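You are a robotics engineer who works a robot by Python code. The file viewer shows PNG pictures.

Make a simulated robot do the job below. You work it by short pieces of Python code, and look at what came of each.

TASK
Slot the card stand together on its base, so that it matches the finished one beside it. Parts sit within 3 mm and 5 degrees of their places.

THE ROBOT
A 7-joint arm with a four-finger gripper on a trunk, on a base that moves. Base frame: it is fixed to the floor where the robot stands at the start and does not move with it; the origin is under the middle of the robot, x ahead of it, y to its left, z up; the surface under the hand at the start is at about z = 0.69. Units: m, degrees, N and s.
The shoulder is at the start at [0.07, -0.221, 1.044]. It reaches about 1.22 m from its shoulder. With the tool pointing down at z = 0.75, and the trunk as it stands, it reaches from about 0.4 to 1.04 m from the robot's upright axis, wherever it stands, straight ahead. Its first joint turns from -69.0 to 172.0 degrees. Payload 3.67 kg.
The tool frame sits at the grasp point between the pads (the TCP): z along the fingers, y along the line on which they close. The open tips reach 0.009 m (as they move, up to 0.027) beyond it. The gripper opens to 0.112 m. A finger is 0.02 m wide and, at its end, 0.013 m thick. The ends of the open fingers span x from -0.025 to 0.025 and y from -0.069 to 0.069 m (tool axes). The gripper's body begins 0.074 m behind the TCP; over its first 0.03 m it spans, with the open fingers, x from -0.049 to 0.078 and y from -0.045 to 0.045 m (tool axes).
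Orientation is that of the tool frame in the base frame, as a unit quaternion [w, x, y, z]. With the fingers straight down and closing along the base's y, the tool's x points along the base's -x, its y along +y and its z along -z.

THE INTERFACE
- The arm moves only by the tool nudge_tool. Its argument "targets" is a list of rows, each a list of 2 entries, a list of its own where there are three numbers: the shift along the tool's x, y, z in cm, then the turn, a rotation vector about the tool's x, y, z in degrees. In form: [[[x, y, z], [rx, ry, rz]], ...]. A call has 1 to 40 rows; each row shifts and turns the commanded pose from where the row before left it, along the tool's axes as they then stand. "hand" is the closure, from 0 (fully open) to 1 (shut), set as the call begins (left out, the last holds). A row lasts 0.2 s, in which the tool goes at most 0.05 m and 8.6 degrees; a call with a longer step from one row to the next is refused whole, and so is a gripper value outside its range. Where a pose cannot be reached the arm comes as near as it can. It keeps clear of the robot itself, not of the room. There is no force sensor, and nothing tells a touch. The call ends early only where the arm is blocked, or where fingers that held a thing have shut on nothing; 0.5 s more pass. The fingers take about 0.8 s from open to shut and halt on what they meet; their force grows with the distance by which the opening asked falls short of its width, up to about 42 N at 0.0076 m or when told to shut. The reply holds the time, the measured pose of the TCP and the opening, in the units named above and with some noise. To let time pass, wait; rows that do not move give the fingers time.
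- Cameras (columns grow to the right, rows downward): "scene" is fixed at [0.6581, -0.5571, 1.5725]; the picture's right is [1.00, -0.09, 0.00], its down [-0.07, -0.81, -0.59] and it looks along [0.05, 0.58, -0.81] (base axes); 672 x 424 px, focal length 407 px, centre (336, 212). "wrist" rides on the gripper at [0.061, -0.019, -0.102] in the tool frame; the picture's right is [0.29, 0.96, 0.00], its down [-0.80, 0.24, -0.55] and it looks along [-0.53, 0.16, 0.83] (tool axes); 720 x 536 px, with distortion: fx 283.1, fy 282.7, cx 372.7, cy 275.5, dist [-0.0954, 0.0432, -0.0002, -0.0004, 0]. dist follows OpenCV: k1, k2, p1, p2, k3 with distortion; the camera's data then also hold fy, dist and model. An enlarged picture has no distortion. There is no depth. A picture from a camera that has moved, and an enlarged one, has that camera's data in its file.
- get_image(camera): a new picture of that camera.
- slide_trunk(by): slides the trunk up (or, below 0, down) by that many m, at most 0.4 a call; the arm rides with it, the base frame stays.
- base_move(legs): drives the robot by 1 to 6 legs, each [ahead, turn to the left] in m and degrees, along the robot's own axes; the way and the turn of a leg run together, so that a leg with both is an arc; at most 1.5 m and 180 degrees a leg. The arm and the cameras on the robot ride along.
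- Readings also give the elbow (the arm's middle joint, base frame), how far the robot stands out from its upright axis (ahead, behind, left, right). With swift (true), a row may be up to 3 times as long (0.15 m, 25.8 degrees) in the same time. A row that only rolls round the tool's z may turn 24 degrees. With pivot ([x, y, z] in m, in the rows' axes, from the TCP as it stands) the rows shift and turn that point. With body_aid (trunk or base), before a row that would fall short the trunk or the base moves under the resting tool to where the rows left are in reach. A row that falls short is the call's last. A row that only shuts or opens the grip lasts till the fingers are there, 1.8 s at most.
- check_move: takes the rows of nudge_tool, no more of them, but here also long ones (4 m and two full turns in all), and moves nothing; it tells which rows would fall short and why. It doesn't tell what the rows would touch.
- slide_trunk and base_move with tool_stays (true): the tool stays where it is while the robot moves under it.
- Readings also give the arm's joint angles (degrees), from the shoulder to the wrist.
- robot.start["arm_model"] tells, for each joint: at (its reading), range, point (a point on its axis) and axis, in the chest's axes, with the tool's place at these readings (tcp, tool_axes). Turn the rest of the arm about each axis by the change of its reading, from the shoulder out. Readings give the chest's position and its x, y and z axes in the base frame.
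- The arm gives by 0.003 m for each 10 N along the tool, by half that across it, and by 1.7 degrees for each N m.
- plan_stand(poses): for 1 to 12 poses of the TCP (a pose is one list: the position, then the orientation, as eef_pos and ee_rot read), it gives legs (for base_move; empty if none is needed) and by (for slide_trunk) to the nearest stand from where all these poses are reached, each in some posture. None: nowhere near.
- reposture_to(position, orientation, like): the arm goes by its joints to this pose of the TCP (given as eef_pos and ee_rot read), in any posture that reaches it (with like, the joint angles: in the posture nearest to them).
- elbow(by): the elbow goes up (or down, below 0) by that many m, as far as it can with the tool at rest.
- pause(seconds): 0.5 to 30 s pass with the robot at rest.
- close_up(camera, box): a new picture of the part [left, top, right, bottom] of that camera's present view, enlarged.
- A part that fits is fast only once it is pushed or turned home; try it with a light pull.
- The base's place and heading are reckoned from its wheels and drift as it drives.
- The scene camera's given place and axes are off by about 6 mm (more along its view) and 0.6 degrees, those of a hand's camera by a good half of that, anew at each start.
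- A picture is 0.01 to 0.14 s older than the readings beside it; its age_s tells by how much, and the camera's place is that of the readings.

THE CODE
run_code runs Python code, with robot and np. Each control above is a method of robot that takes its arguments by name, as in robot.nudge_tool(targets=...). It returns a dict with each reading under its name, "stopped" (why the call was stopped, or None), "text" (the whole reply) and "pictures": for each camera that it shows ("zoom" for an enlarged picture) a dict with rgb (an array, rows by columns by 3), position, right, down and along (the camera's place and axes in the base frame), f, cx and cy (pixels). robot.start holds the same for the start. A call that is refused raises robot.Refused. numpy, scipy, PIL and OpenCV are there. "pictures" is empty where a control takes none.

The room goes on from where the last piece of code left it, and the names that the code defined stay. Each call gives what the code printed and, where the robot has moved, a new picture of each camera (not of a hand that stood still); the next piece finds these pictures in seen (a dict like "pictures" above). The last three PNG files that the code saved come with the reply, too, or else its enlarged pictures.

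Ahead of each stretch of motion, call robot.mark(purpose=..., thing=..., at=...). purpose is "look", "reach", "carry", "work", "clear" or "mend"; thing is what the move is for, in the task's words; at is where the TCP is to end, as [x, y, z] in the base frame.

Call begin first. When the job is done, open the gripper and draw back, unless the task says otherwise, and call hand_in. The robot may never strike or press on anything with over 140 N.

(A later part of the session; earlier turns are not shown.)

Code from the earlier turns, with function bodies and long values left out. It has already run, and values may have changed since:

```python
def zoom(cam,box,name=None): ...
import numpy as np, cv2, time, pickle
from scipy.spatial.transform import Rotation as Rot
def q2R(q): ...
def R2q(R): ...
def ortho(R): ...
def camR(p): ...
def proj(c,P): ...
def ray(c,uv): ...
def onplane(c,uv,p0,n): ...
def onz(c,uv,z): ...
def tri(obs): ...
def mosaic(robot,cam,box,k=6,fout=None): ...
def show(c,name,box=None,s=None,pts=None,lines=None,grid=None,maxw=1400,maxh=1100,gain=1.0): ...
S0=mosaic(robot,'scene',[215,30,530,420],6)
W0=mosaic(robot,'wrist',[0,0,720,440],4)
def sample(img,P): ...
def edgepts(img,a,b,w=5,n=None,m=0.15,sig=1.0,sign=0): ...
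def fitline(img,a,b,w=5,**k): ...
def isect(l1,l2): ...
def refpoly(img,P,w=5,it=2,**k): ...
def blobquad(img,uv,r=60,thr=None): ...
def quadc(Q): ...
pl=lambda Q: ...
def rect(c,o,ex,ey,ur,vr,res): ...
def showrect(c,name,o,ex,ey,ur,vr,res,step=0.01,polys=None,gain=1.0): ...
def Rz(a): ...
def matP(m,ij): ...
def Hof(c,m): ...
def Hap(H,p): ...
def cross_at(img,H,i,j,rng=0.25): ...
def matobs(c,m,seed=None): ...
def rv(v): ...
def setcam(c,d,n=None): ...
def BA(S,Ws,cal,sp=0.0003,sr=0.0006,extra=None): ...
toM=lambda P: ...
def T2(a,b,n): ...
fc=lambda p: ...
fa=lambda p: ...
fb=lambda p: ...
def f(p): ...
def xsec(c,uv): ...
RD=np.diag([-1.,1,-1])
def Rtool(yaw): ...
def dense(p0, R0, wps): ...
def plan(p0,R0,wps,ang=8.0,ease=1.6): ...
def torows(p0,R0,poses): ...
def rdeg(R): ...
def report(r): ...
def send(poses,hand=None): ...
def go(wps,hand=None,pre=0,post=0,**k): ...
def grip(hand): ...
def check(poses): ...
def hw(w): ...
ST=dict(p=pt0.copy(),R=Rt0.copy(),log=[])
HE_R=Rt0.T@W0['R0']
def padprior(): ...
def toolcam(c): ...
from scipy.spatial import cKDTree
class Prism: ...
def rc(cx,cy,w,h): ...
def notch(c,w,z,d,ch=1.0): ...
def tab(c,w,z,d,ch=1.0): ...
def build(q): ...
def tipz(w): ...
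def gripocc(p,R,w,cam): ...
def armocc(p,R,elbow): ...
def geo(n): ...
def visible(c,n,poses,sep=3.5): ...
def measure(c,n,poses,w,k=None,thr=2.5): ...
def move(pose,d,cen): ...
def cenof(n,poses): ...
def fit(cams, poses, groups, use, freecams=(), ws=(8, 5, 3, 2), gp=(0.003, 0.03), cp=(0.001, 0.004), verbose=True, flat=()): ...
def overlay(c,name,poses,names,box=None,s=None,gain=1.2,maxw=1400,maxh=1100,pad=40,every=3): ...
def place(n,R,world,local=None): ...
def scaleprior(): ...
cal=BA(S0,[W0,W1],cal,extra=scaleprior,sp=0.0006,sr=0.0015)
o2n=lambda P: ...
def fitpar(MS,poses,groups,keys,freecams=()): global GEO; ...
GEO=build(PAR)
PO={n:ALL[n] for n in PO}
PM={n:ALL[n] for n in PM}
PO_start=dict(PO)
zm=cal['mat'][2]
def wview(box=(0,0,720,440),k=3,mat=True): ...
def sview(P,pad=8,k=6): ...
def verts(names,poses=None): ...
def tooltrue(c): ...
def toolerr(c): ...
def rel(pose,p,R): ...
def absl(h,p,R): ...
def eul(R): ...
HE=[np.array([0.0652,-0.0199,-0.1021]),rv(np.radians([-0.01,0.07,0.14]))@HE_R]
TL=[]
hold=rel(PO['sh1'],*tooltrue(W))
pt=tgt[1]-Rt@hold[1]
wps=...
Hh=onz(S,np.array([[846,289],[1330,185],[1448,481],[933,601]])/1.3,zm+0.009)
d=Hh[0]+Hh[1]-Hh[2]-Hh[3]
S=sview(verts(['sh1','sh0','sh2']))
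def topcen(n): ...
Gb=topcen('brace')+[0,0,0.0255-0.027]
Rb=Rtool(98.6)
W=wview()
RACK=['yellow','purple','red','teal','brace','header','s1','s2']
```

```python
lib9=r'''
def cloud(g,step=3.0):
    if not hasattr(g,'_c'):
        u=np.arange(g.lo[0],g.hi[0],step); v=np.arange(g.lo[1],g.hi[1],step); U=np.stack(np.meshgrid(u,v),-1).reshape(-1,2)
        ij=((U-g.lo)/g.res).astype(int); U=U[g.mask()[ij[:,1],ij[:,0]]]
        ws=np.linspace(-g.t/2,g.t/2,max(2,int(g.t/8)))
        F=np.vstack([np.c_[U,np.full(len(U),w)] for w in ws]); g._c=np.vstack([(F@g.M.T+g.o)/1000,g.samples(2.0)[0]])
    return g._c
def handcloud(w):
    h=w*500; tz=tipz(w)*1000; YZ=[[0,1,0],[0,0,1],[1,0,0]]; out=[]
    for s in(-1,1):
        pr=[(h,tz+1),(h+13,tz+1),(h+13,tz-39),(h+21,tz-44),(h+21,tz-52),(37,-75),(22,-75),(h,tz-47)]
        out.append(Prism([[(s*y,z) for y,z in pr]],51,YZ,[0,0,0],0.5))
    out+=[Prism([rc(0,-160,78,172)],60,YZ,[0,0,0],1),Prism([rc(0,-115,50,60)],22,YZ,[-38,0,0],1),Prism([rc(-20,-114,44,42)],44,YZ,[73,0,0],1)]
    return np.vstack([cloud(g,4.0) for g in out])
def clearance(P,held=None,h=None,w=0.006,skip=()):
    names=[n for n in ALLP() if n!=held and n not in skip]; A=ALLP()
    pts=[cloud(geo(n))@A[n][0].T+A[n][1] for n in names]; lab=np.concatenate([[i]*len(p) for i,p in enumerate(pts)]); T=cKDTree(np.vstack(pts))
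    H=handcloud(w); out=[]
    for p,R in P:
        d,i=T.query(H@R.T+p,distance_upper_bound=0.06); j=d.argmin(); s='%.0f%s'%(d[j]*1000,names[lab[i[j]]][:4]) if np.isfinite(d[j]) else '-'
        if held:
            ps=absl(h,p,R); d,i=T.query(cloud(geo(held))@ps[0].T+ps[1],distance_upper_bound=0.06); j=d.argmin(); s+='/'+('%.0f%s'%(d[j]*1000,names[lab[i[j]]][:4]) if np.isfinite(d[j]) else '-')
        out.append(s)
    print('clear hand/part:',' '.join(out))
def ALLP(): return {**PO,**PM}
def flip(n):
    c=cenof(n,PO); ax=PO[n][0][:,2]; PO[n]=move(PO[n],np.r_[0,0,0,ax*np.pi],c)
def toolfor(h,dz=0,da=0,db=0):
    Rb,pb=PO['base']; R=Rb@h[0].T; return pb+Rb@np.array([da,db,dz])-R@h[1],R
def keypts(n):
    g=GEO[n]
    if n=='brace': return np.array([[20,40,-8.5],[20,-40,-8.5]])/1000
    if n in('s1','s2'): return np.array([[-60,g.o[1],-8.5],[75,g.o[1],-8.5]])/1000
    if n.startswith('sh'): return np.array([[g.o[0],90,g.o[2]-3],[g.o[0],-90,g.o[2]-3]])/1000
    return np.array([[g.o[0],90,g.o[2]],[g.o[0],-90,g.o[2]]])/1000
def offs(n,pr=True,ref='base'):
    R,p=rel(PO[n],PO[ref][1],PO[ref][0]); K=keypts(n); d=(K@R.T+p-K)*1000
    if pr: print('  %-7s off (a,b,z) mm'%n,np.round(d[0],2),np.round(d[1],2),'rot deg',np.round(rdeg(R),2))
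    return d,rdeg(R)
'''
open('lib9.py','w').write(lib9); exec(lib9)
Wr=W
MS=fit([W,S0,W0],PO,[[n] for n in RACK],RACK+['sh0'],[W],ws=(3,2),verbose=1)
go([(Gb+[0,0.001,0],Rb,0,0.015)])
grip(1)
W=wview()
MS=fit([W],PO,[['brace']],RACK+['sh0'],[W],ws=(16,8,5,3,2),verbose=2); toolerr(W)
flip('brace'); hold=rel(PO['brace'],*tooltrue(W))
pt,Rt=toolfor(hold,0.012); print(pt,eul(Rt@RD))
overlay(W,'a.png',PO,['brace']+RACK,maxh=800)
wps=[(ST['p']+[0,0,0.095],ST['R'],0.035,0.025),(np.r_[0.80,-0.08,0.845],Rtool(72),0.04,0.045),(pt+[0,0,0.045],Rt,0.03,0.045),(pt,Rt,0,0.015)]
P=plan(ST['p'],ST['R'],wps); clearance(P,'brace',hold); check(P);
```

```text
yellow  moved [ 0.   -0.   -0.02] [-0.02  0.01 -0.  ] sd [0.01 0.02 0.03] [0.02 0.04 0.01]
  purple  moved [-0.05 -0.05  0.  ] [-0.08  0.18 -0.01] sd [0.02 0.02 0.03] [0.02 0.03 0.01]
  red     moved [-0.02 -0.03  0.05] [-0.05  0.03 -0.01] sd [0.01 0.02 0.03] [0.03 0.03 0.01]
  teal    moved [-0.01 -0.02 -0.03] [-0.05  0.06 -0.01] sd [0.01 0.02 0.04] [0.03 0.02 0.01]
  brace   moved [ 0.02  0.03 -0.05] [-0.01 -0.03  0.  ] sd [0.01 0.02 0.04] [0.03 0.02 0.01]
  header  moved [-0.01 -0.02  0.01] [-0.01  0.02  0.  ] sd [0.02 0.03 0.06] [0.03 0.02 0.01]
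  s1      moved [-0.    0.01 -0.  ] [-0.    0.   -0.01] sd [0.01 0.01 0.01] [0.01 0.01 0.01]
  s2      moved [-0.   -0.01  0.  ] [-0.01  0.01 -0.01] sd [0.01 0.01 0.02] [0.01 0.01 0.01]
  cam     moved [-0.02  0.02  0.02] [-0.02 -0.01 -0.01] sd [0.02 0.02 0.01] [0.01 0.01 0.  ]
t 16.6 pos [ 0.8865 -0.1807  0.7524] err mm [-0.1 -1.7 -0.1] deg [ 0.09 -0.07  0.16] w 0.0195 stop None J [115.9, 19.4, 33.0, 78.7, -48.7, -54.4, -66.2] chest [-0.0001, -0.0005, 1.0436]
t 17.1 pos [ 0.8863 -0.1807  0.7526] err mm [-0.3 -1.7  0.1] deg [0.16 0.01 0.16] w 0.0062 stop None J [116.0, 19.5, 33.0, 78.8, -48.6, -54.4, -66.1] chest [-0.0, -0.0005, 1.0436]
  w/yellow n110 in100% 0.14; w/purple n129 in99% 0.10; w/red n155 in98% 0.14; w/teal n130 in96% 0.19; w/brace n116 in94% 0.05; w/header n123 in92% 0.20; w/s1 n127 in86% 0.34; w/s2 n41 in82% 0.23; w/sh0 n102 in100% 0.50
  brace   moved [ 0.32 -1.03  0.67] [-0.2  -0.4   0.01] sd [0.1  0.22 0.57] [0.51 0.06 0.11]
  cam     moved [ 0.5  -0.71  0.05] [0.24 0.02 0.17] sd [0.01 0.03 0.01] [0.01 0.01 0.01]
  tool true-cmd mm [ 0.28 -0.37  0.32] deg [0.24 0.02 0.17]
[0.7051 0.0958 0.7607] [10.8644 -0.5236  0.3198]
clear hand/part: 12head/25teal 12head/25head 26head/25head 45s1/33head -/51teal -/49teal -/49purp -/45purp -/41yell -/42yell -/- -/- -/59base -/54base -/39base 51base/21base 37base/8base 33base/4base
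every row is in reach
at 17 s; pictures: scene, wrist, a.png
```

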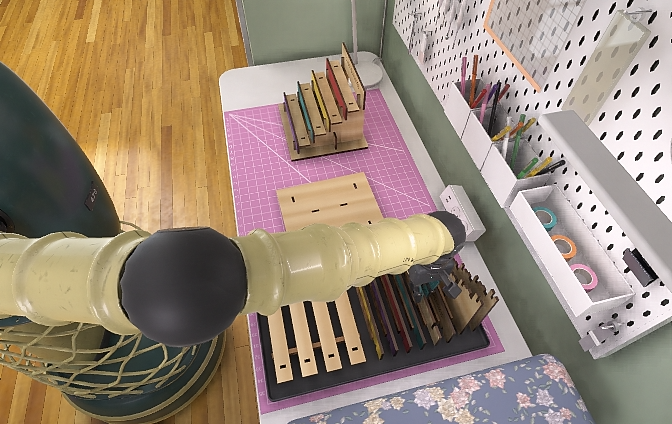

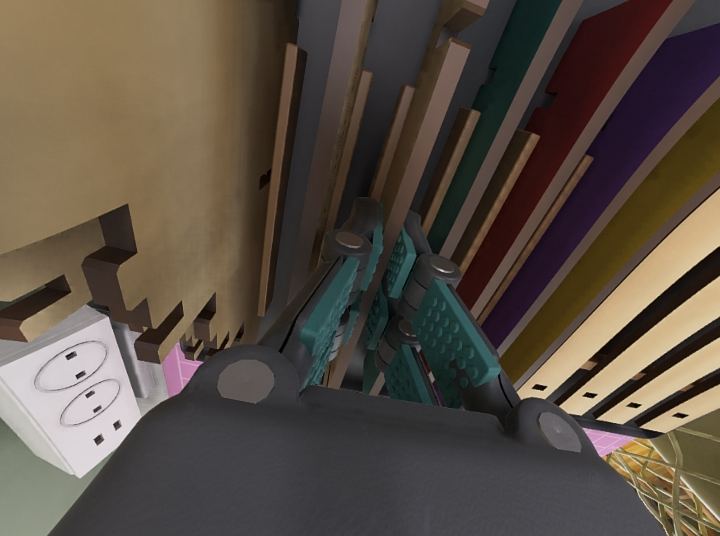

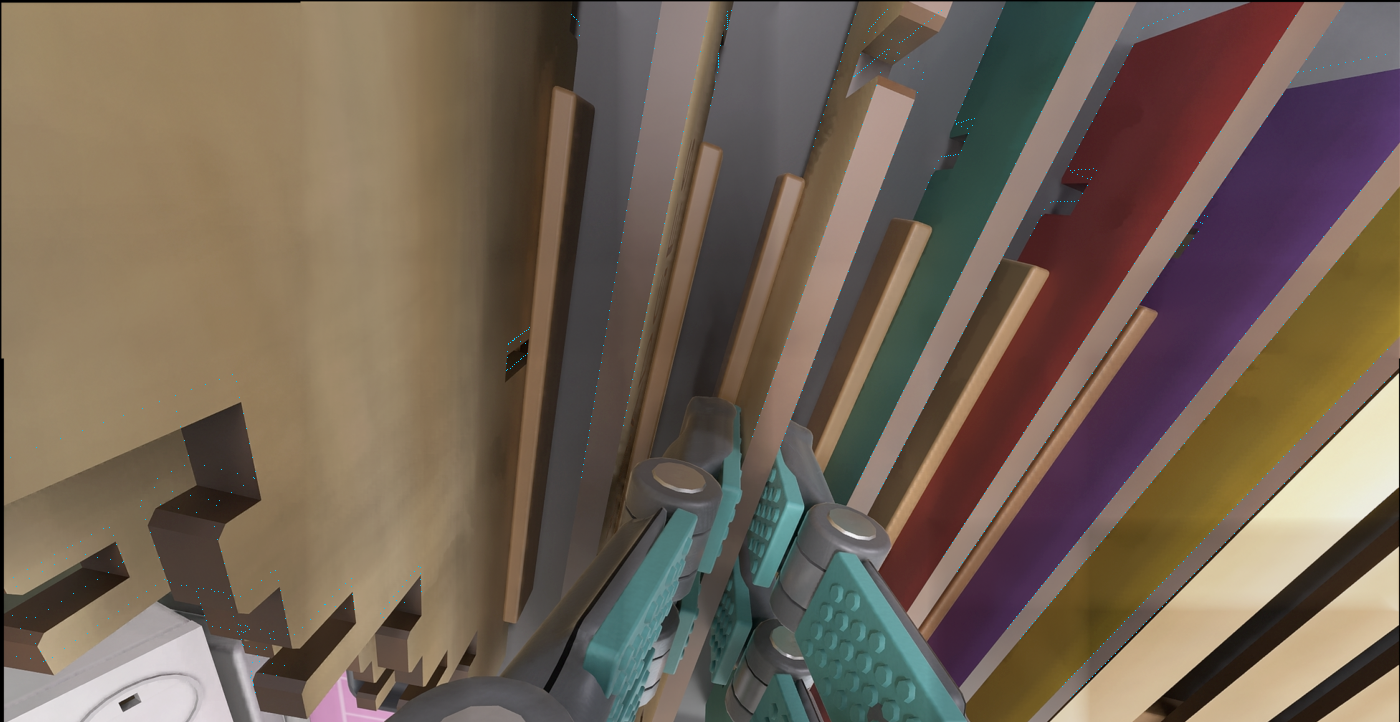

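```python
lib10=r'''
def gradimg(c):
    if 'gx' not in c:
        f=cv2.GaussianBlur(c['img'].astype(np.float32),(0,0),1.0); gx=cv2.Sobel(f,-1,1,0)/8; gy=cv2.Sobel(f,-1,0,1)/8
        a=(gx*gx).sum(2);b=(gx*gy).sum(2);d=(gy*gy).sum(2); n=a+d+36
        c['gx']=[cv2.GaussianBlur(v/n,(0,0),1.5) for v in(a,b,d)]
    return c['gx']
def escore(c,Pw,nr,wt):
    uv=proj(c,Pw); h,w=c['img'].shape[:2]; i=np.clip(np.round(uv[:,1]).astype(int),0,h-1); j=np.clip(np.round(uv[:,0]).astype(int),0,w-1); a,b,d=[g[i,j] for g in gradimg(c)]
    return np.sum(wt*((a-d)*(nr[:,0]**2-nr[:,1]**2)+4*b*nr[:,0]*nr[:,1]))
def coarse(cams,poses,names,rng=0.004,step=0.0005,zr=0.002):
    # best common shift of the named parts against the cameras
    D=[]
    for c in cams:
        for n in names:
            k,_=visible(c,n,poses)
            if len(k)<3: continue
            P,Dd,I,T=geo(n).samples(); cnt=np.bincount(I[k])[I[k]]; k=k[(np.arange(len(k))%np.maximum(1,cnt//10))==0]
            R,p=poses[n]; Pw=P[k]@R.T+p; tg=proj(c,Pw+1e-4*Dd[k]@R.T)-proj(c,Pw); tg/=np.linalg.norm(tg,axis=1,keepdims=True)+1e-12
            D.append((c,Pw,np.c_[-tg[:,1],tg[:,0]]))
    D=[(c,np.vstack([d[1] for d in D if d[0] is c]),np.vstack([d[2] for d in D if d[0] is c])) for c in cams if any(d[0] is c for d in D)]
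    g=np.arange(-rng,rng+1e-9,step); gz=np.arange(-zr,zr+1e-9,step); best=max(((sum(escore(c,P+[x,y,z],nr,1) for c,P,nr in D),x,y,z) for x in g for y in g for z in gz))
    return np.array(best[1:])
def locate(W,names,verbose=1):
    W['C']=W['C']-coarse([W],PO,names)
    MS=fit([W],PO,[],names,[W],ws=(8,5,3,2),verbose=0); toolerr(W); quality(MS); return MS
def quality(MS):
    r=np.concatenate([m['r'] for m in MS]); bad=['%s/%s(n%d,%d%%,%.2f)'%(m['c']['cam'][0],m['n'],len(m['r']),100*np.mean(np.abs(m['r'])<.8),np.median(np.abs(m['r']))) for m in MS if len(m['r'])>25 and (np.mean(np.abs(m['r'])<.8)<.85 or np.median(np.abs(m['r']))>.25)]
    print('  fit n=%d med %.2f in %d%%'%(len(r),np.median(np.abs(r)),100*np.mean(np.abs(r)<.8)),' '.join(bad))
def shift(names,d):
    for n in names: PO[n]=(PO[n][0],PO[n][1]+d)
'''
open('lib10.py','w').write(lib10); exec(lib10)
TL.pop()
PO['brace']=PO_start['brace']; flip('brace')
locate(W,[n for n in RACK if n!='brace']+['sh0','sh2'])
MS=fit([W],PO,[['brace']],['brace'],ws=(8,5,3,2),gp=(0.0005,0.005)); quality(MS)
hold=rel(PO['brace'],*tooltrue(W))
pt,Rt=toolfor(hold,0.013); print(pt,eul(Rt@RD))
overlay(W,'a.png',PO,['brace']+RACK,maxh=800)
for T in TL:
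    if T['rd']:
        p=np.array(T['rd']['eef_pos']);R=q2R(T['rd']['ee_rot']); print('cam in read tool',R.T@(T['C']-p),rdeg(T['R']@HE[1].T@R.T),' in cam data',(T['R0']@HE_R.T).T@(T['C']-T['C0']),rdeg(T['R']@T['R0'].T))
```

```text
tool true-cmd mm [ 0.69 -3.09  0.33] deg [0.25 0.02 0.18]
  fit n=1701 med 0.19 in 95% w/s2(n193,82%,0.21) w/sh0(n109,100%,0.41)
  brace   moved [ 0.28 -0.75  0.7 ] [-0.19 -0.4   0.04] sd [0.04 0.05 0.17] [0.07 0.03 0.02]
  fit n=236 med 0.13 in 89% 
[0.7021 0.0953 0.7616] [10.8475 -0.5012  0.2982]
cam in read tool [ 0.0651 -0.0198 -0.1024] [ 0.142  -0.2235  0.1102]  in cam data [ 0.0052 -0.0006  0.0009] [ 0.0334  0.0439 -0.1392]
cam in read tool [ 0.0663 -0.0201 -0.1026] [0.1248 0.0035 0.0266]  in cam data [ 0.0044 -0.0002 -0.0007] [-0.1202 -0.0134 -0.1617]
cam in read tool [ 0.0669 -0.02   -0.1021] [0.2468 0.0462 0.0342]  in cam data [ 0.0048 -0.0004 -0.0007] [-0.1352  0.1085 -0.0248]
cam in read tool [ 0.0669 -0.0206 -0.1023] [0.0846 0.0104 0.0194]  in cam data [ 0.0043 -0.0006 -0.0005] [-0.0744  0.0298 -0.0772]
at 17 s; pictures: a.png
```

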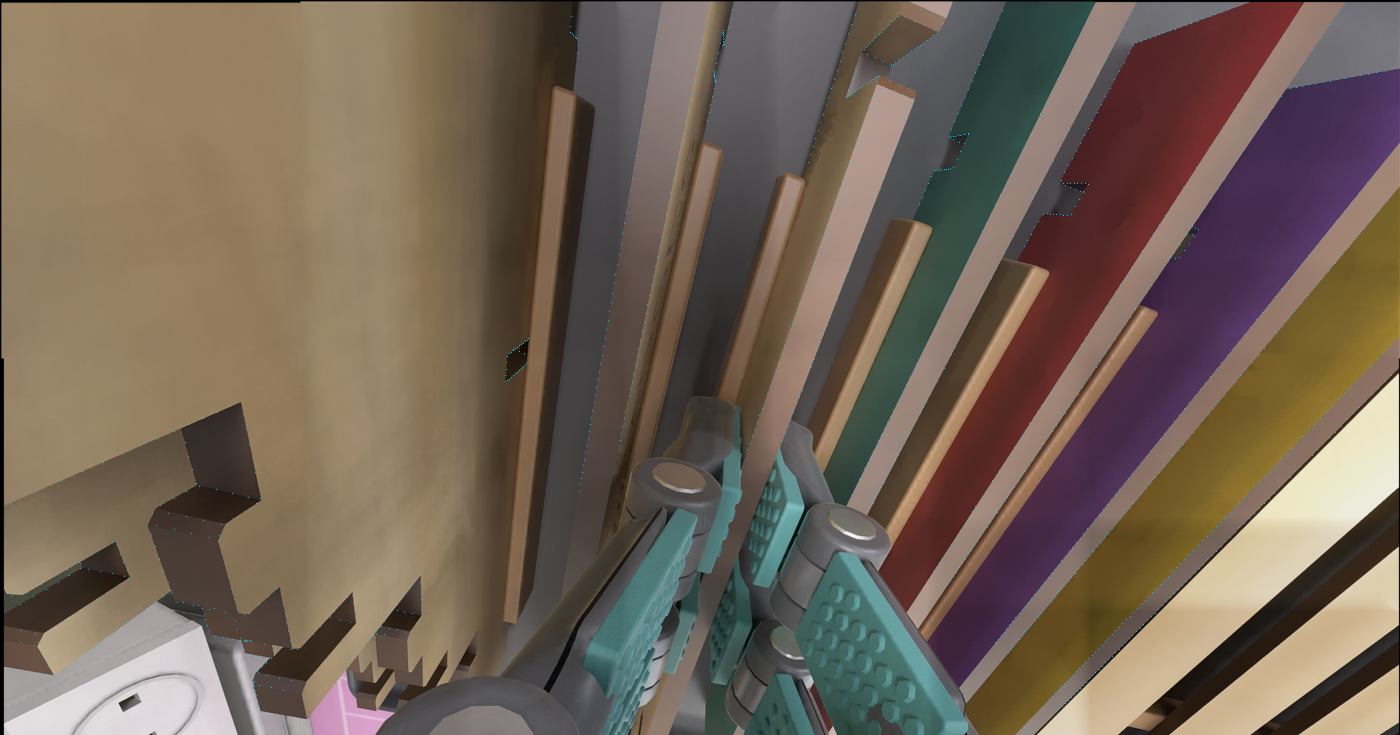

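```python
lib11=r'''
def wview(box=(0,0,720,440),k=3,mat=True):
    c=mosaic(robot,'wrist',list(box),k); c['cmd']=(ST['p'].copy(),ST['R'].copy())
    c['C']=c['C0']+ST['R']@np.array([0.0046,-0.0004,-0.0005]); c['R']=ortho(c['R0']+ST['R']@HE[1]); c['w']=ST['last']['grip_width']
    c['occ']=gripocc(*tooltrue(c),c['w'],'wrist'); c['rd']={k:v for k,v in ST['last'].items() if k!='pictures'}
    if mat:
        try: c['A'],c['B']=matobs(c,cal['mat'])
        except Exception as e: print('mat',e)
    return c
def survey(n,h=None,pics=True,free=False,ws=(6,4,2.5,2),gp=(0.002,0.02),zr=0.003):
    # measure the stand (BUILT) and the part n in the hand
    global W,S,hold
    W=wview()
    if h is not None: PO[n]=absl(h,*tooltrue(W))
    S=sview(verts(BUILT+[n]))
    shift(BUILT,coarse([S],PO,BUILT,0.003,0.0005,0))
    fit([S],PO,[BUILT],BUILT,ws=(4,2),verbose=0,flat=[0])
    W['C']=W['C']-coarse([W],PO,BUILT,0.002,0.0005,0.0015)
    fit([W],PO,[],BUILT,[W],ws=(6,3),verbose=0); W['occ']=gripocc(*tooltrue(W),W['w'],'wrist')
    if h is not None: PO[n]=absl(h,*tooltrue(W))
    if free: d=coarse([S,W],PO,[n],0.002,0.0005,zr); shift([n],d); print('  coarse',d*1000)
    MS=fit([W,S],PO,[BUILT,[n]],BUILT+[n],[W],ws=ws,gp=gp,verbose=0); quality(MS); toolerr(W)
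    h2=rel(PO[n],*tooltrue(W))
    if h is not None:
        K=keypts(n); print('  in-hand change (tool axes) mm',np.round(((K@h2[0].T+h2[1])-(K@h[0].T+h[1]))*1000,2).tolist(),'deg',np.round(rdeg(h2[0]@h[0].T),2))
    hold=h2; print('  base',PO['base'][1]*1000,np.round(eul(PO['base'][0]),2))
    if pics: overlay(W,'a.png',PO,[n]+BUILT,maxh=800,maxw=1200); overlay(S,'b.png',PO,[n]+BUILT,maxh=900,maxw=1200)
    return offs(n)
'''
open('lib11.py','w').write(lib11); exec(lib11)
BUILT=['base']
wps=[(ST['p']+[0,0,0.085],ST['R'],0.035,0.025),(np.r_[0.80,-0.08,0.835],Rtool(70),0.04,0.045),(pt+[0,0,0.045],Rt,0.025,0.045),(pt,Rt,0,0.015)]
robot.mark(purpose='carry',thing='cross brace',at=(pt-[0,0,0.013]).tolist())
go(wps)
survey('brace',hold,free=True);
```

```text
t 21.0 pos [0.7025 0.0949 0.7604] err mm [ 0.4 -0.4 -1.2] deg [-0.    0.01  0.17] w 0.0062 stop None J [132.2, -12.4, 24.7, 98.8, -18.6, -33.8, 30.2] chest [0.0006, -0.0001, 1.045]
  coarse [0. 0. 0.]
  fit n=1419 med 0.06 in 98% 
  tool true-cmd mm [ 0.51 -1.02 -0.27] deg [-0.   -0.14  0.16]
  in-hand change (tool axes) mm [[-0.1, -0.0, 0.21], [-0.1, -0.08, -0.07]] deg [-0.01 -0.2   0.05]
  base [707.2592  76.2461 700.4968] [100.72   0.01   0.01]
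  brace   off (a,b,z) mm [-1.18 -0.55 12.35] [-1.05 -0.55 12.84] rot deg [-0.35  0.    0.1 ]
at 21 s; pictures: scene, wrist, a.png, b.png
```

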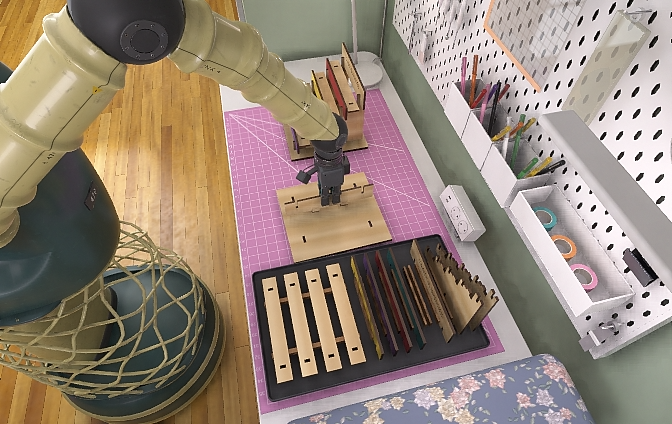

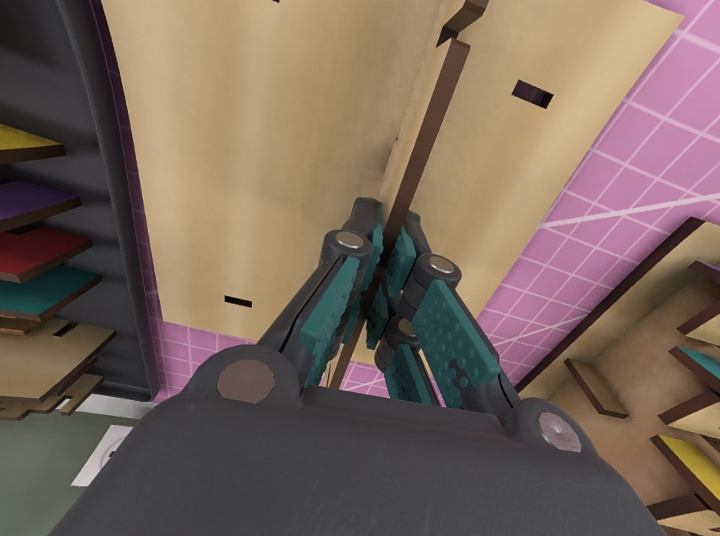

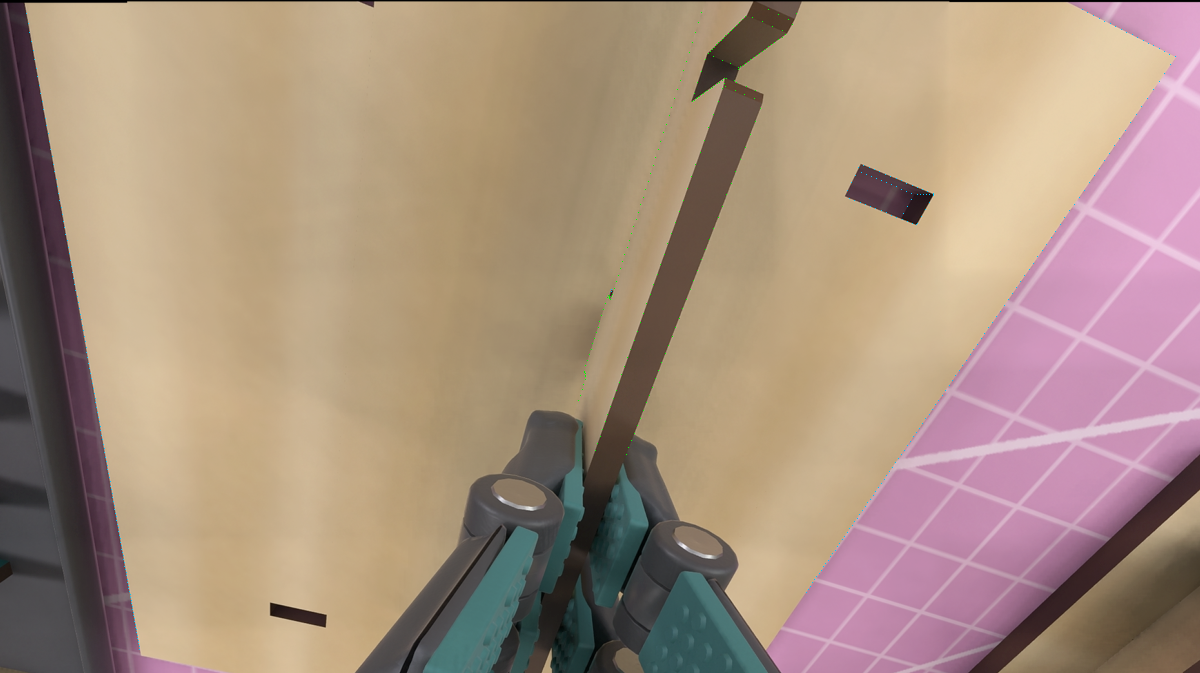

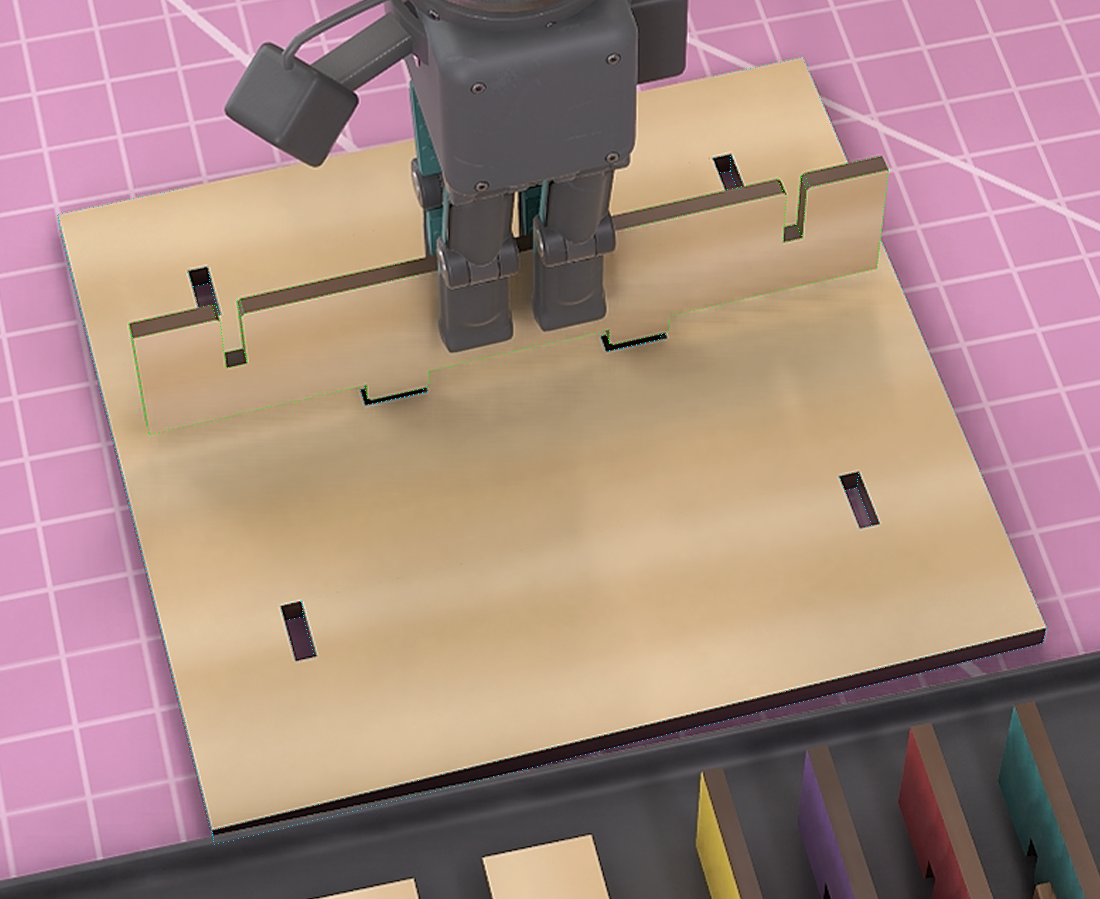

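```python
lib12=r'''
def aim(n,dz,da=0,db=0,rot=1.0):
    Rb,pb=PO['base']; K=keypts(n).mean(0); R,p=PO[n]
    k0=R@K+p; k1=Rb@(K+np.array([da,db,dz]))+pb
    Q=rv(Rot.from_matrix(Rb@R.T).as_rotvec()*rot)
    return k1+Q@(ST['p']-k0),Q@ST['R']
def inb(v): return PO['base'][0]@np.array(v,float)/1000
'''
open('lib12.py','w').write(lib12); exec(lib12)
p,R=aim('brace',0.0095); print((p-ST['p'])@PO['base'][0]*1000)
go([(p,R,0,0.002)])
survey('brace',hold,pics=False);
overlay(S,'a.png',PO,['brace','base'],box=np.r_[proj(S,cenof('brace',PO))[0]+[-150,0],proj(S,cenof('brace',PO))[0]+[150,90]],every=1)
```

```text
[ 1.1173  0.1978 -3.0866]
t 22.1 pos [0.701  0.0957 0.7586] err mm [-0.7 -0.6  0.1] deg [0.14 0.02 0.27] w 0.0062 stop None J [131.8, -12.3, 24.8, 98.5, -18.5, -34.2, 30.0] chest [0.0003, 0.0001, 1.045]
  fit n=1419 med 0.06 in 98% 
  tool true-cmd mm [ 0.26 -1.05  0.38] deg [ 0.08 -0.02  0.3 ]
  in-hand change (tool axes) mm [[0.01, 0.02, 0.04], [0.01, -0.0, 0.05]] deg [-0.    0.01  0.01]
  base [707.2512  76.2534 700.4923] [100.71   0.     0.  ]
  brace   off (a,b,z) mm [ 0.03  0.37 10.2 ] [ 0.2   0.37 10.02] rot deg [ 0.12 -0.1   0.13]
at 22 s; pictures: scene, wrist, a.png
```

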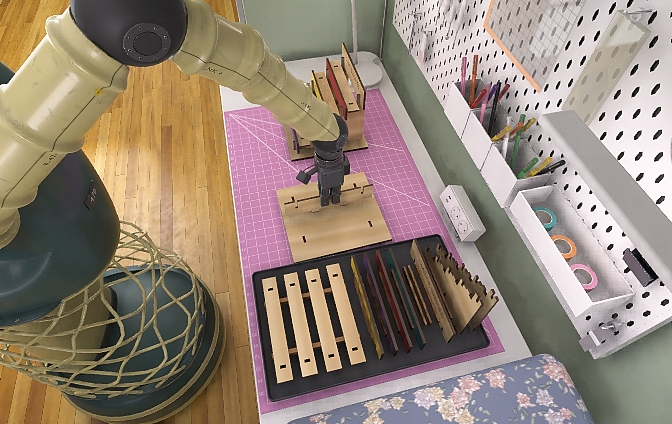

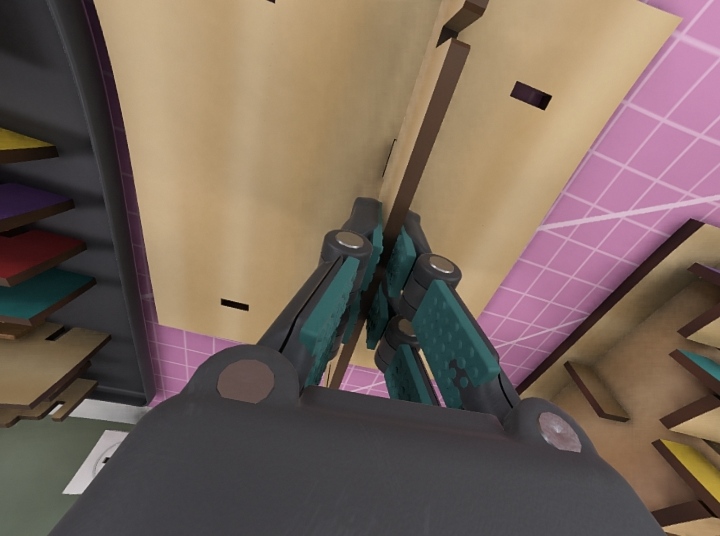

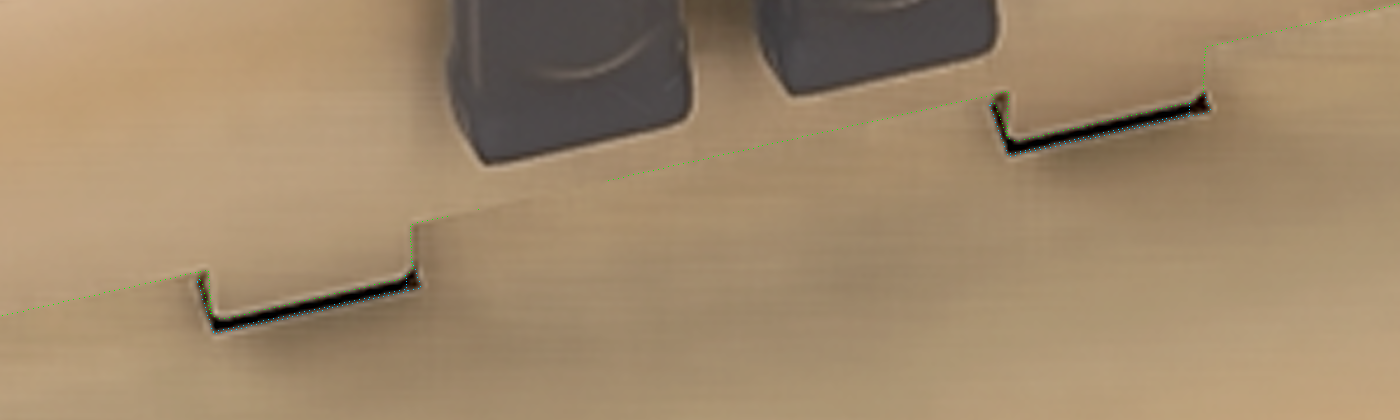

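```python
p,R=aim('brace',0.0,rot=0.5)
robot.mark(purpose='work',thing='cross brace',at=p.tolist())
go([(p+[0,0,0.008],R,0,0.002),(p,R,0,0.003)])
survey('brace',hold,pics=False,free=True);
overlay(S,'a.png',PO,['brace','base'],box=np.r_[proj(S,cenof('brace',PO))[0]+[-320,-110],proj(S,cenof('brace',PO))[0]+[320,130]])
```

```text
t 23.8 pos [0.7007 0.0962 0.7482] err mm [-1.3 -0.1 -0.2] deg [ 0.19 -0.02  0.33] w 0.0062 stop None J [131.1, -12.8, 24.5, 98.5, -18.5, -33.3, 30.2] chest [0.0004, 0.0002, 1.045]
  coarse [0. 0. 0.]
  fit n=1420 med 0.06 in 96% 
  tool true-cmd mm [-0.7  -0.72  0.68] deg [ 0.12 -0.07  0.34]
  in-hand change (tool axes) mm [[-0.02, -0.01, -0.11], [-0.02, -0.03, -0.12]] deg [-0.   -0.01  0.01]
  base [706.8433  76.3158 700.4878] [100.79   0.    -0.  ]
  brace   off (a,b,z) mm [0.37 0.39 0.43] [0.39 0.39 0.42] rot deg [ 0.01 -0.08  0.02]
at 24 s; pictures: scene, wrist, a.png
```

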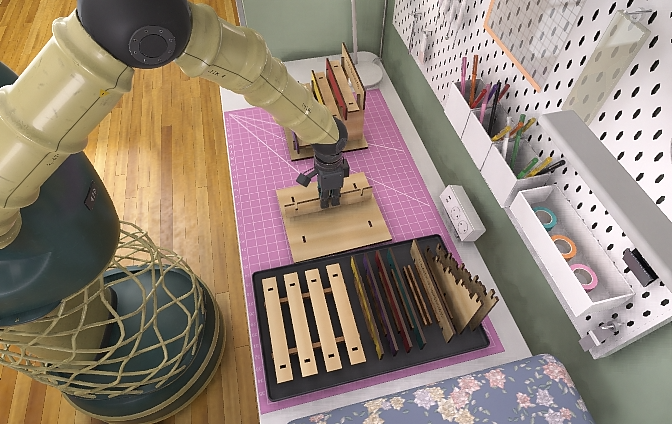

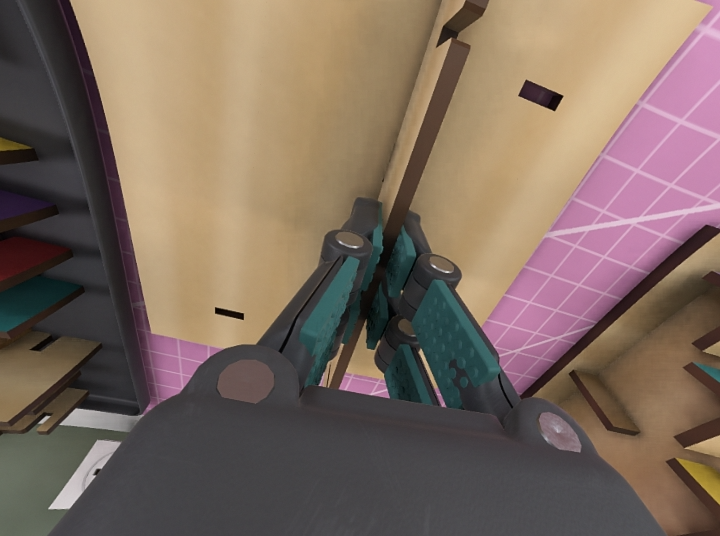

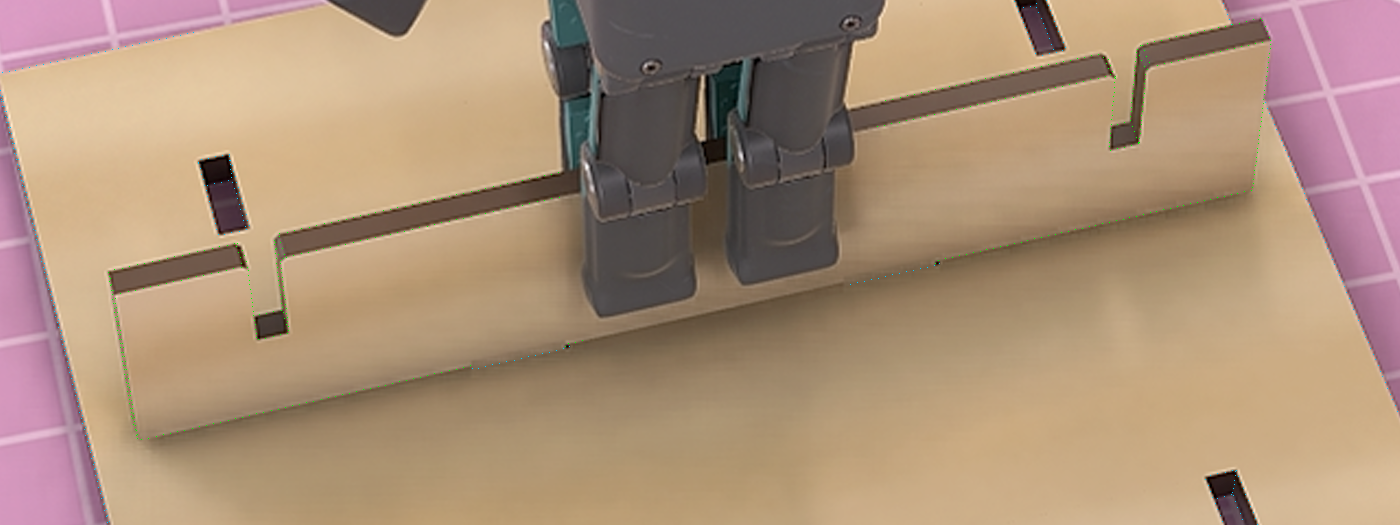

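```python
pseat=ST['p'].copy()
robot.mark(purpose='work',thing='cross brace',at=(pseat-[0,0,0.0005]).tolist())
go([(pseat-[0,0,0.0065],ST['R'],0,0.003)])
survey('brace',hold,pics=False,free=True);
```

```text
t 24.8 pos [0.701  0.096  0.7478] err mm [-1.  -0.3  5.9] deg [ 0.19 -0.02  0.33] w 0.0062 stop None J [130.9, -12.8, 24.4, 98.3, -18.5, -33.3, 30.1] chest [-0.0013, -0.0006, 1.0444]
  coarse [0. 0. 0.]
  fit n=1422 med 0.06 in 97% 
  tool true-cmd mm [-0.42 -0.87  6.68] deg [ 0.17 -0.03  0.36]
  in-hand change (tool axes) mm [[-0.0, -0.07, -0.04], [-0.0, -0.06, -0.05]] deg [ 0.14 -0.01 -0.01]
  base [706.7794  76.3202 700.43  ] [100.8   -0.01  -0.  ]
  brace   off (a,b,z) mm [0.13 0.09 0.03] [0.17 0.09 0.01] rot deg [0.02 0.01 0.03]
at 25 s; pictures: scene, wrist, 246_zoom.png, 247_zoom.png, 248_zoom.png
```

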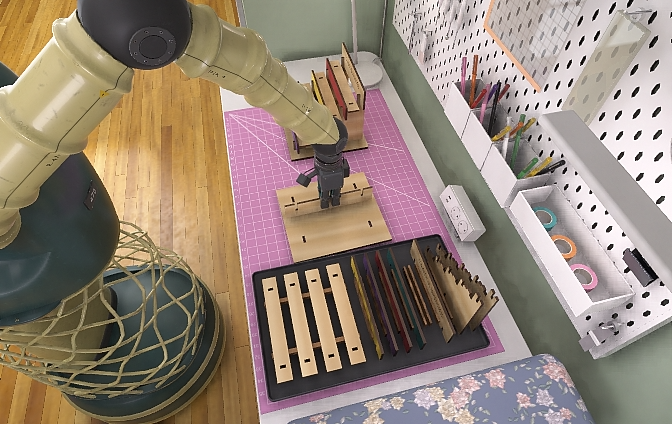

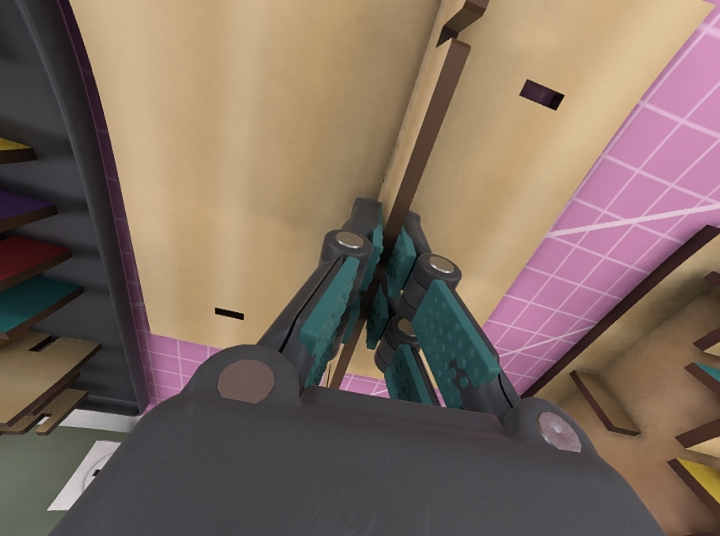

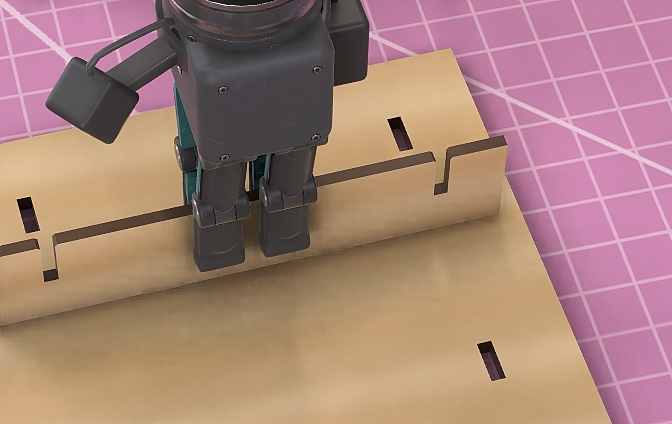

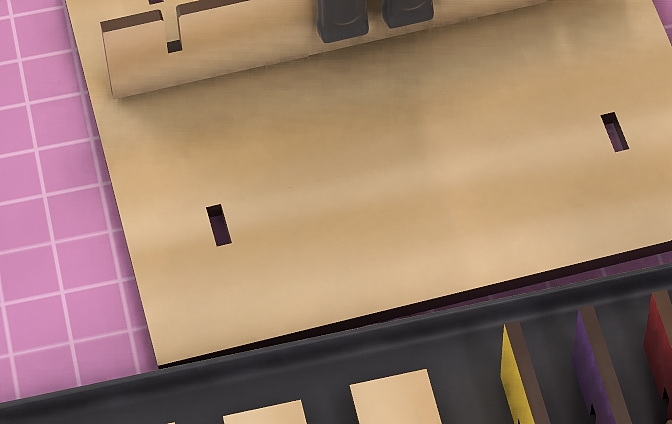

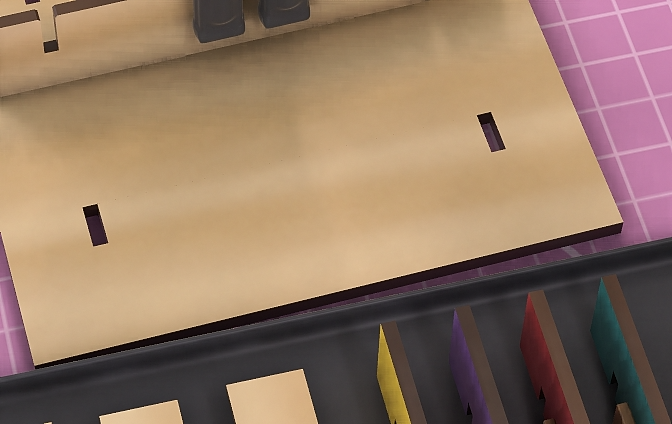

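```python
go([(pseat+[0,0,0.002],ST['R'],0,0.005)])
survey('brace',hold,pics=False,free=True);
overlay(S,'a.png',PO,['brace','base'],maxh=500)
```

```text
t 26.0 pos [0.7015 0.0963 0.7514] err mm [-0.5 -0.   1. ] deg [0.18 0.09 0.33] w 0.0062 stop None J [131.1, -12.7, 24.5, 98.3, -18.4, -33.6, 30.0] chest [0.0004, -0.0001, 1.0447]
  coarse [0. 0. 0.]
  fit n=1415 med 0.06 in 97% 
  tool true-cmd mm [ 0.58 -0.65  0.4 ] deg [0.13 0.   0.34]
  in-hand change (tool axes) mm [[0.08, -0.02, -0.07], [0.08, -0.02, 0.1]] deg [ 0.06  0.12 -0.  ]
  base [707.2637  76.4352 700.5335] [100.74  -0.    -0.01]
  brace   off (a,b,z) mm [ 0.06 -0.29  2.26] [ 0.17 -0.29  1.99] rot deg [0.19 0.1  0.08]
at 26 s; pictures: scene, wrist, a.png
```

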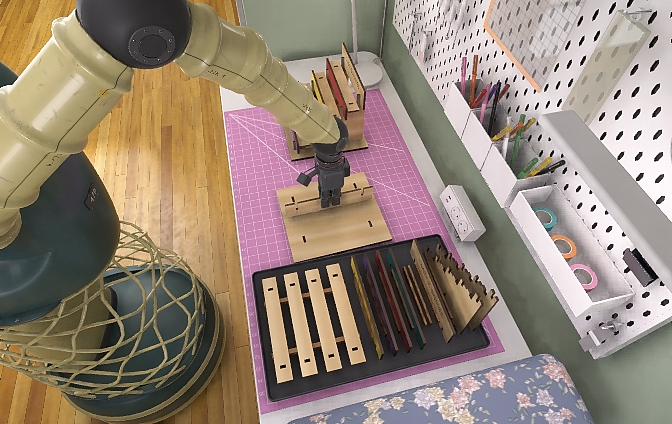

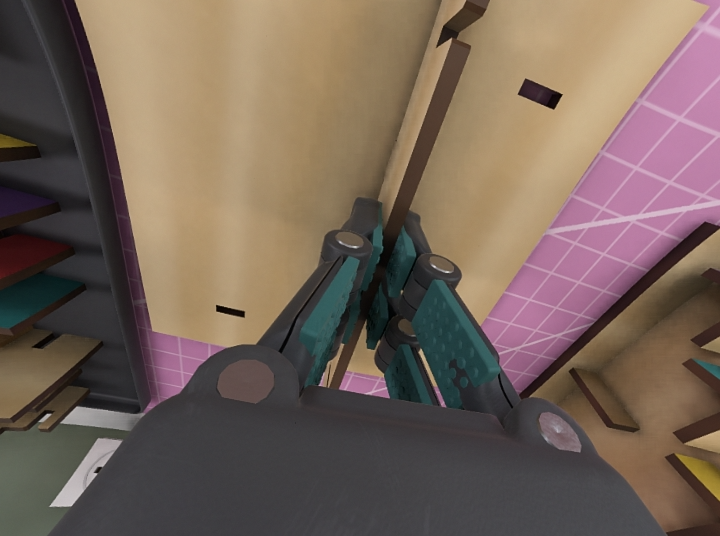

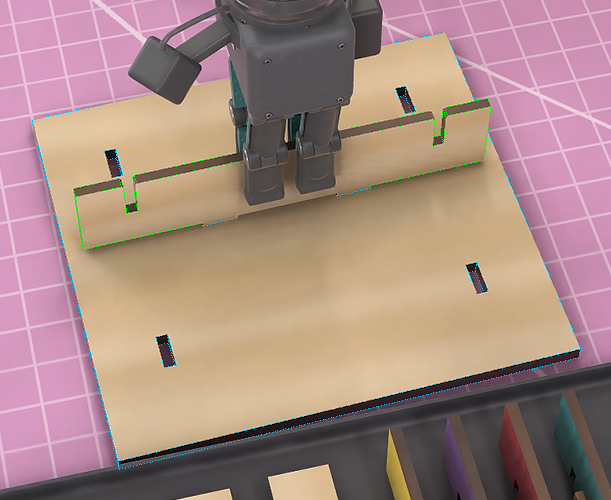

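```python
robot.mark(purpose='mend',thing='cross brace',at=(pseat+[0,0,0.0095]).tolist())
go([(pseat+[0,0,0.0095]+inb([-0.1,0,0]),ST['R'],0,0.004)])
survey('brace',hold,pics=False,free=True);
overlay(S,'a.png',PO,['brace','base'],maxh=300)
```

```text
t 27.1 pos [0.7008 0.0962 0.7586] err mm [-1.3 -0.   0.7] deg [0.18 0.09 0.33] w 0.0062 stop None J [131.8, -12.5, 24.8, 98.5, -18.2, -34.1, 29.9] chest [0.0007, -0.0001, 1.0448]
  coarse [0. 0. 0.]
  fit n=1424 med 0.06 in 97% 
  tool true-cmd mm [-0.21 -0.68  0.12] deg [0.13 0.07 0.35]
  in-hand change (tool axes) mm [[-0.02, 0.0, -0.03], [-0.02, -0.01, -0.06]] deg [-0.01 -0.02  0.01]
  base [707.1465  76.4332 700.4869] [100.78  -0.01   0.  ]
  brace   off (a,b,z) mm [0.09 0.4  9.59] [0.15 0.4  9.28] rot deg [0.22 0.07 0.05]
at 27 s; pictures: scene, wrist, a.png
```

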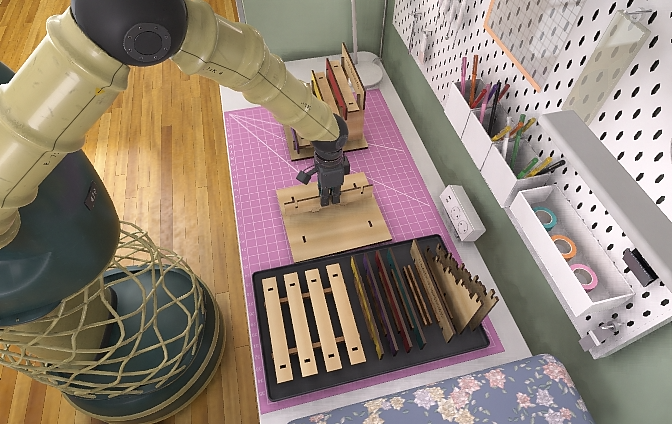

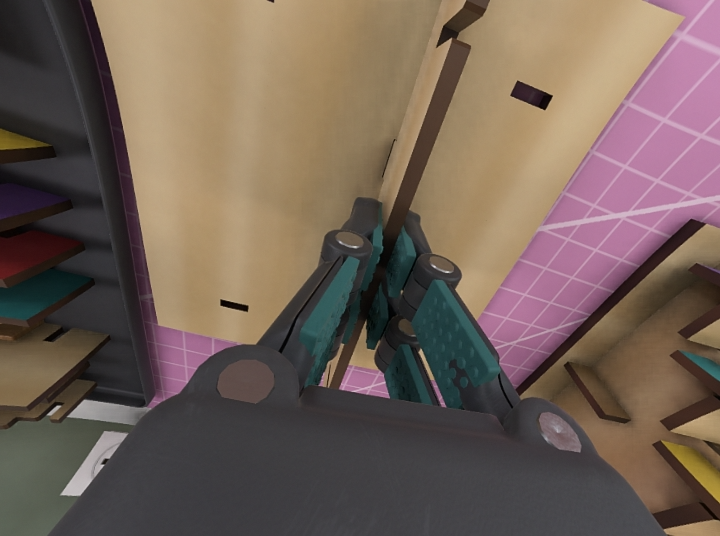

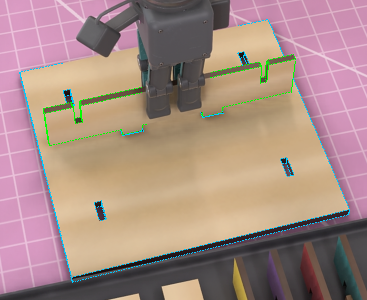

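```python
p,R=aim('brace',0.0,rot=0.5); pseat=p.copy()
robot.mark(purpose='work',thing='cross brace',at=p.tolist())
r=go([(p+[0,0,0.007],R,0,0.002),(p,R,0,0.003)])
assert r['eef_pos'][2]-p[2]<0.003
go([(p-[0,0,0.014],R,0,0.004)],post=1)
survey('brace',hold,pics=False,free=True);
overlay(S,'a.png',PO,['brace','base'],maxh=300)
```

```text
t 28.7 pos [0.7015 0.0968 0.7484] err mm [-0.9  0.7 -0. ] deg [0.13 0.08 0.36] w 0.0062 stop None J [131.0, -12.9, 24.4, 98.3, -18.3, -33.4, 29.9] chest [0.0005, -0.0002, 1.0448]
t 30.1 pos [0.7016 0.0968 0.7481] err mm [-0.8  0.7 13.7] deg [ 0.14 -0.04  0.36] w 0.0062 stop None J [130.8, -12.9, 24.2, 98.0, -18.2, -33.3, 29.8] chest [-0.0018, -0.001, 1.0456]
  coarse [0. 0. 0.]
  fit n=1409 med 0.06 in 98% 
  tool true-cmd mm [ 0.38 -0.24 13.97] deg [ 0.14 -0.07  0.36]
  in-hand change (tool axes) mm [[0.02, -0.0, -0.14], [0.02, 0.0, -0.08]] deg [-0.02  0.04 -0.  ]
  base [707.4688  76.7715 700.4403] [100.76  -0.01  -0.  ]
  brace   off (a,b,z) mm [ 0.   -0.39  0.02] [ 0.07 -0.39  0.  ] rot deg [0.02 0.04 0.05]
at 30 s; pictures: scene, wrist, a.png
```

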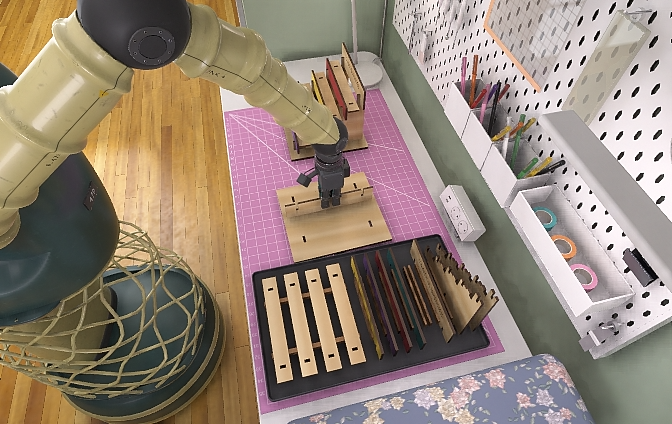

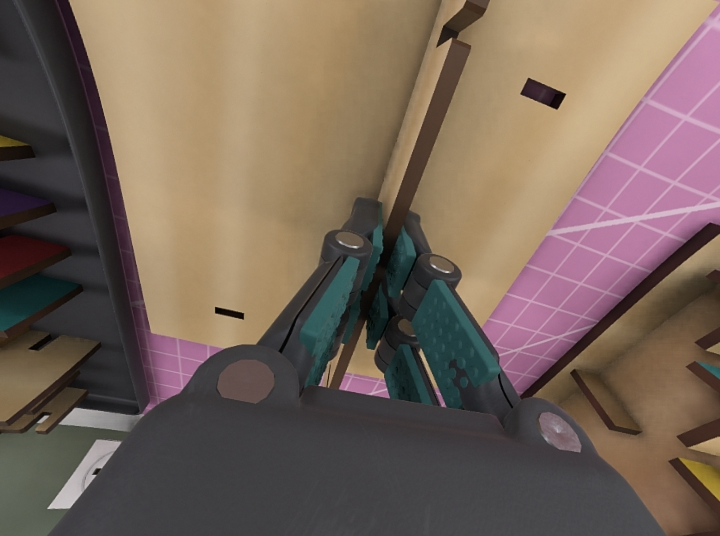

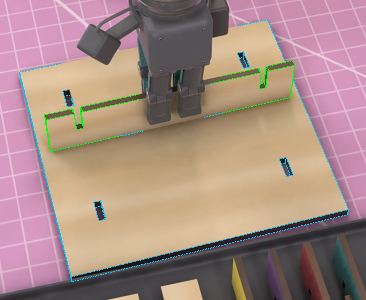

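```python
go([(pseat+[0,0,0.0006],ST['R'],0,0.005)])
survey('brace',hold,pics=False,free=True);
overlay(S,'a.png',PO,['brace','base'],maxh=300)
```

```text
t 31.4 pos [0.7013 0.0955 0.7488] err mm [-1.1 -0.6 -0.2] deg [0.12 0.19 0.36] w 0.0062 stop None J [131.1, -12.9, 24.3, 98.3, -18.1, -33.5, 29.7] chest [-0.0003, -0.001, 1.0433]
  coarse [0. 0. 0.]
  fit n=1404 med 0.05 in 98% 
  tool true-cmd mm [ 0.46 -0.52  0.23] deg [0.08 0.12 0.37]
  in-hand change (tool axes) mm [[-0.01, -0.0, 0.01], [-0.01, -0.0, -0.05]] deg [ 0.   -0.04  0.  ]
  base [707.5449  76.8031 700.4435] [100.75  -0.01   0.  ]
  brace   off (a,b,z) mm [-0.34 -0.15  1.01] [-0.25 -0.15  0.76] rot deg [0.18 0.06 0.06]
at 31 s; pictures: scene, wrist, a.png
```

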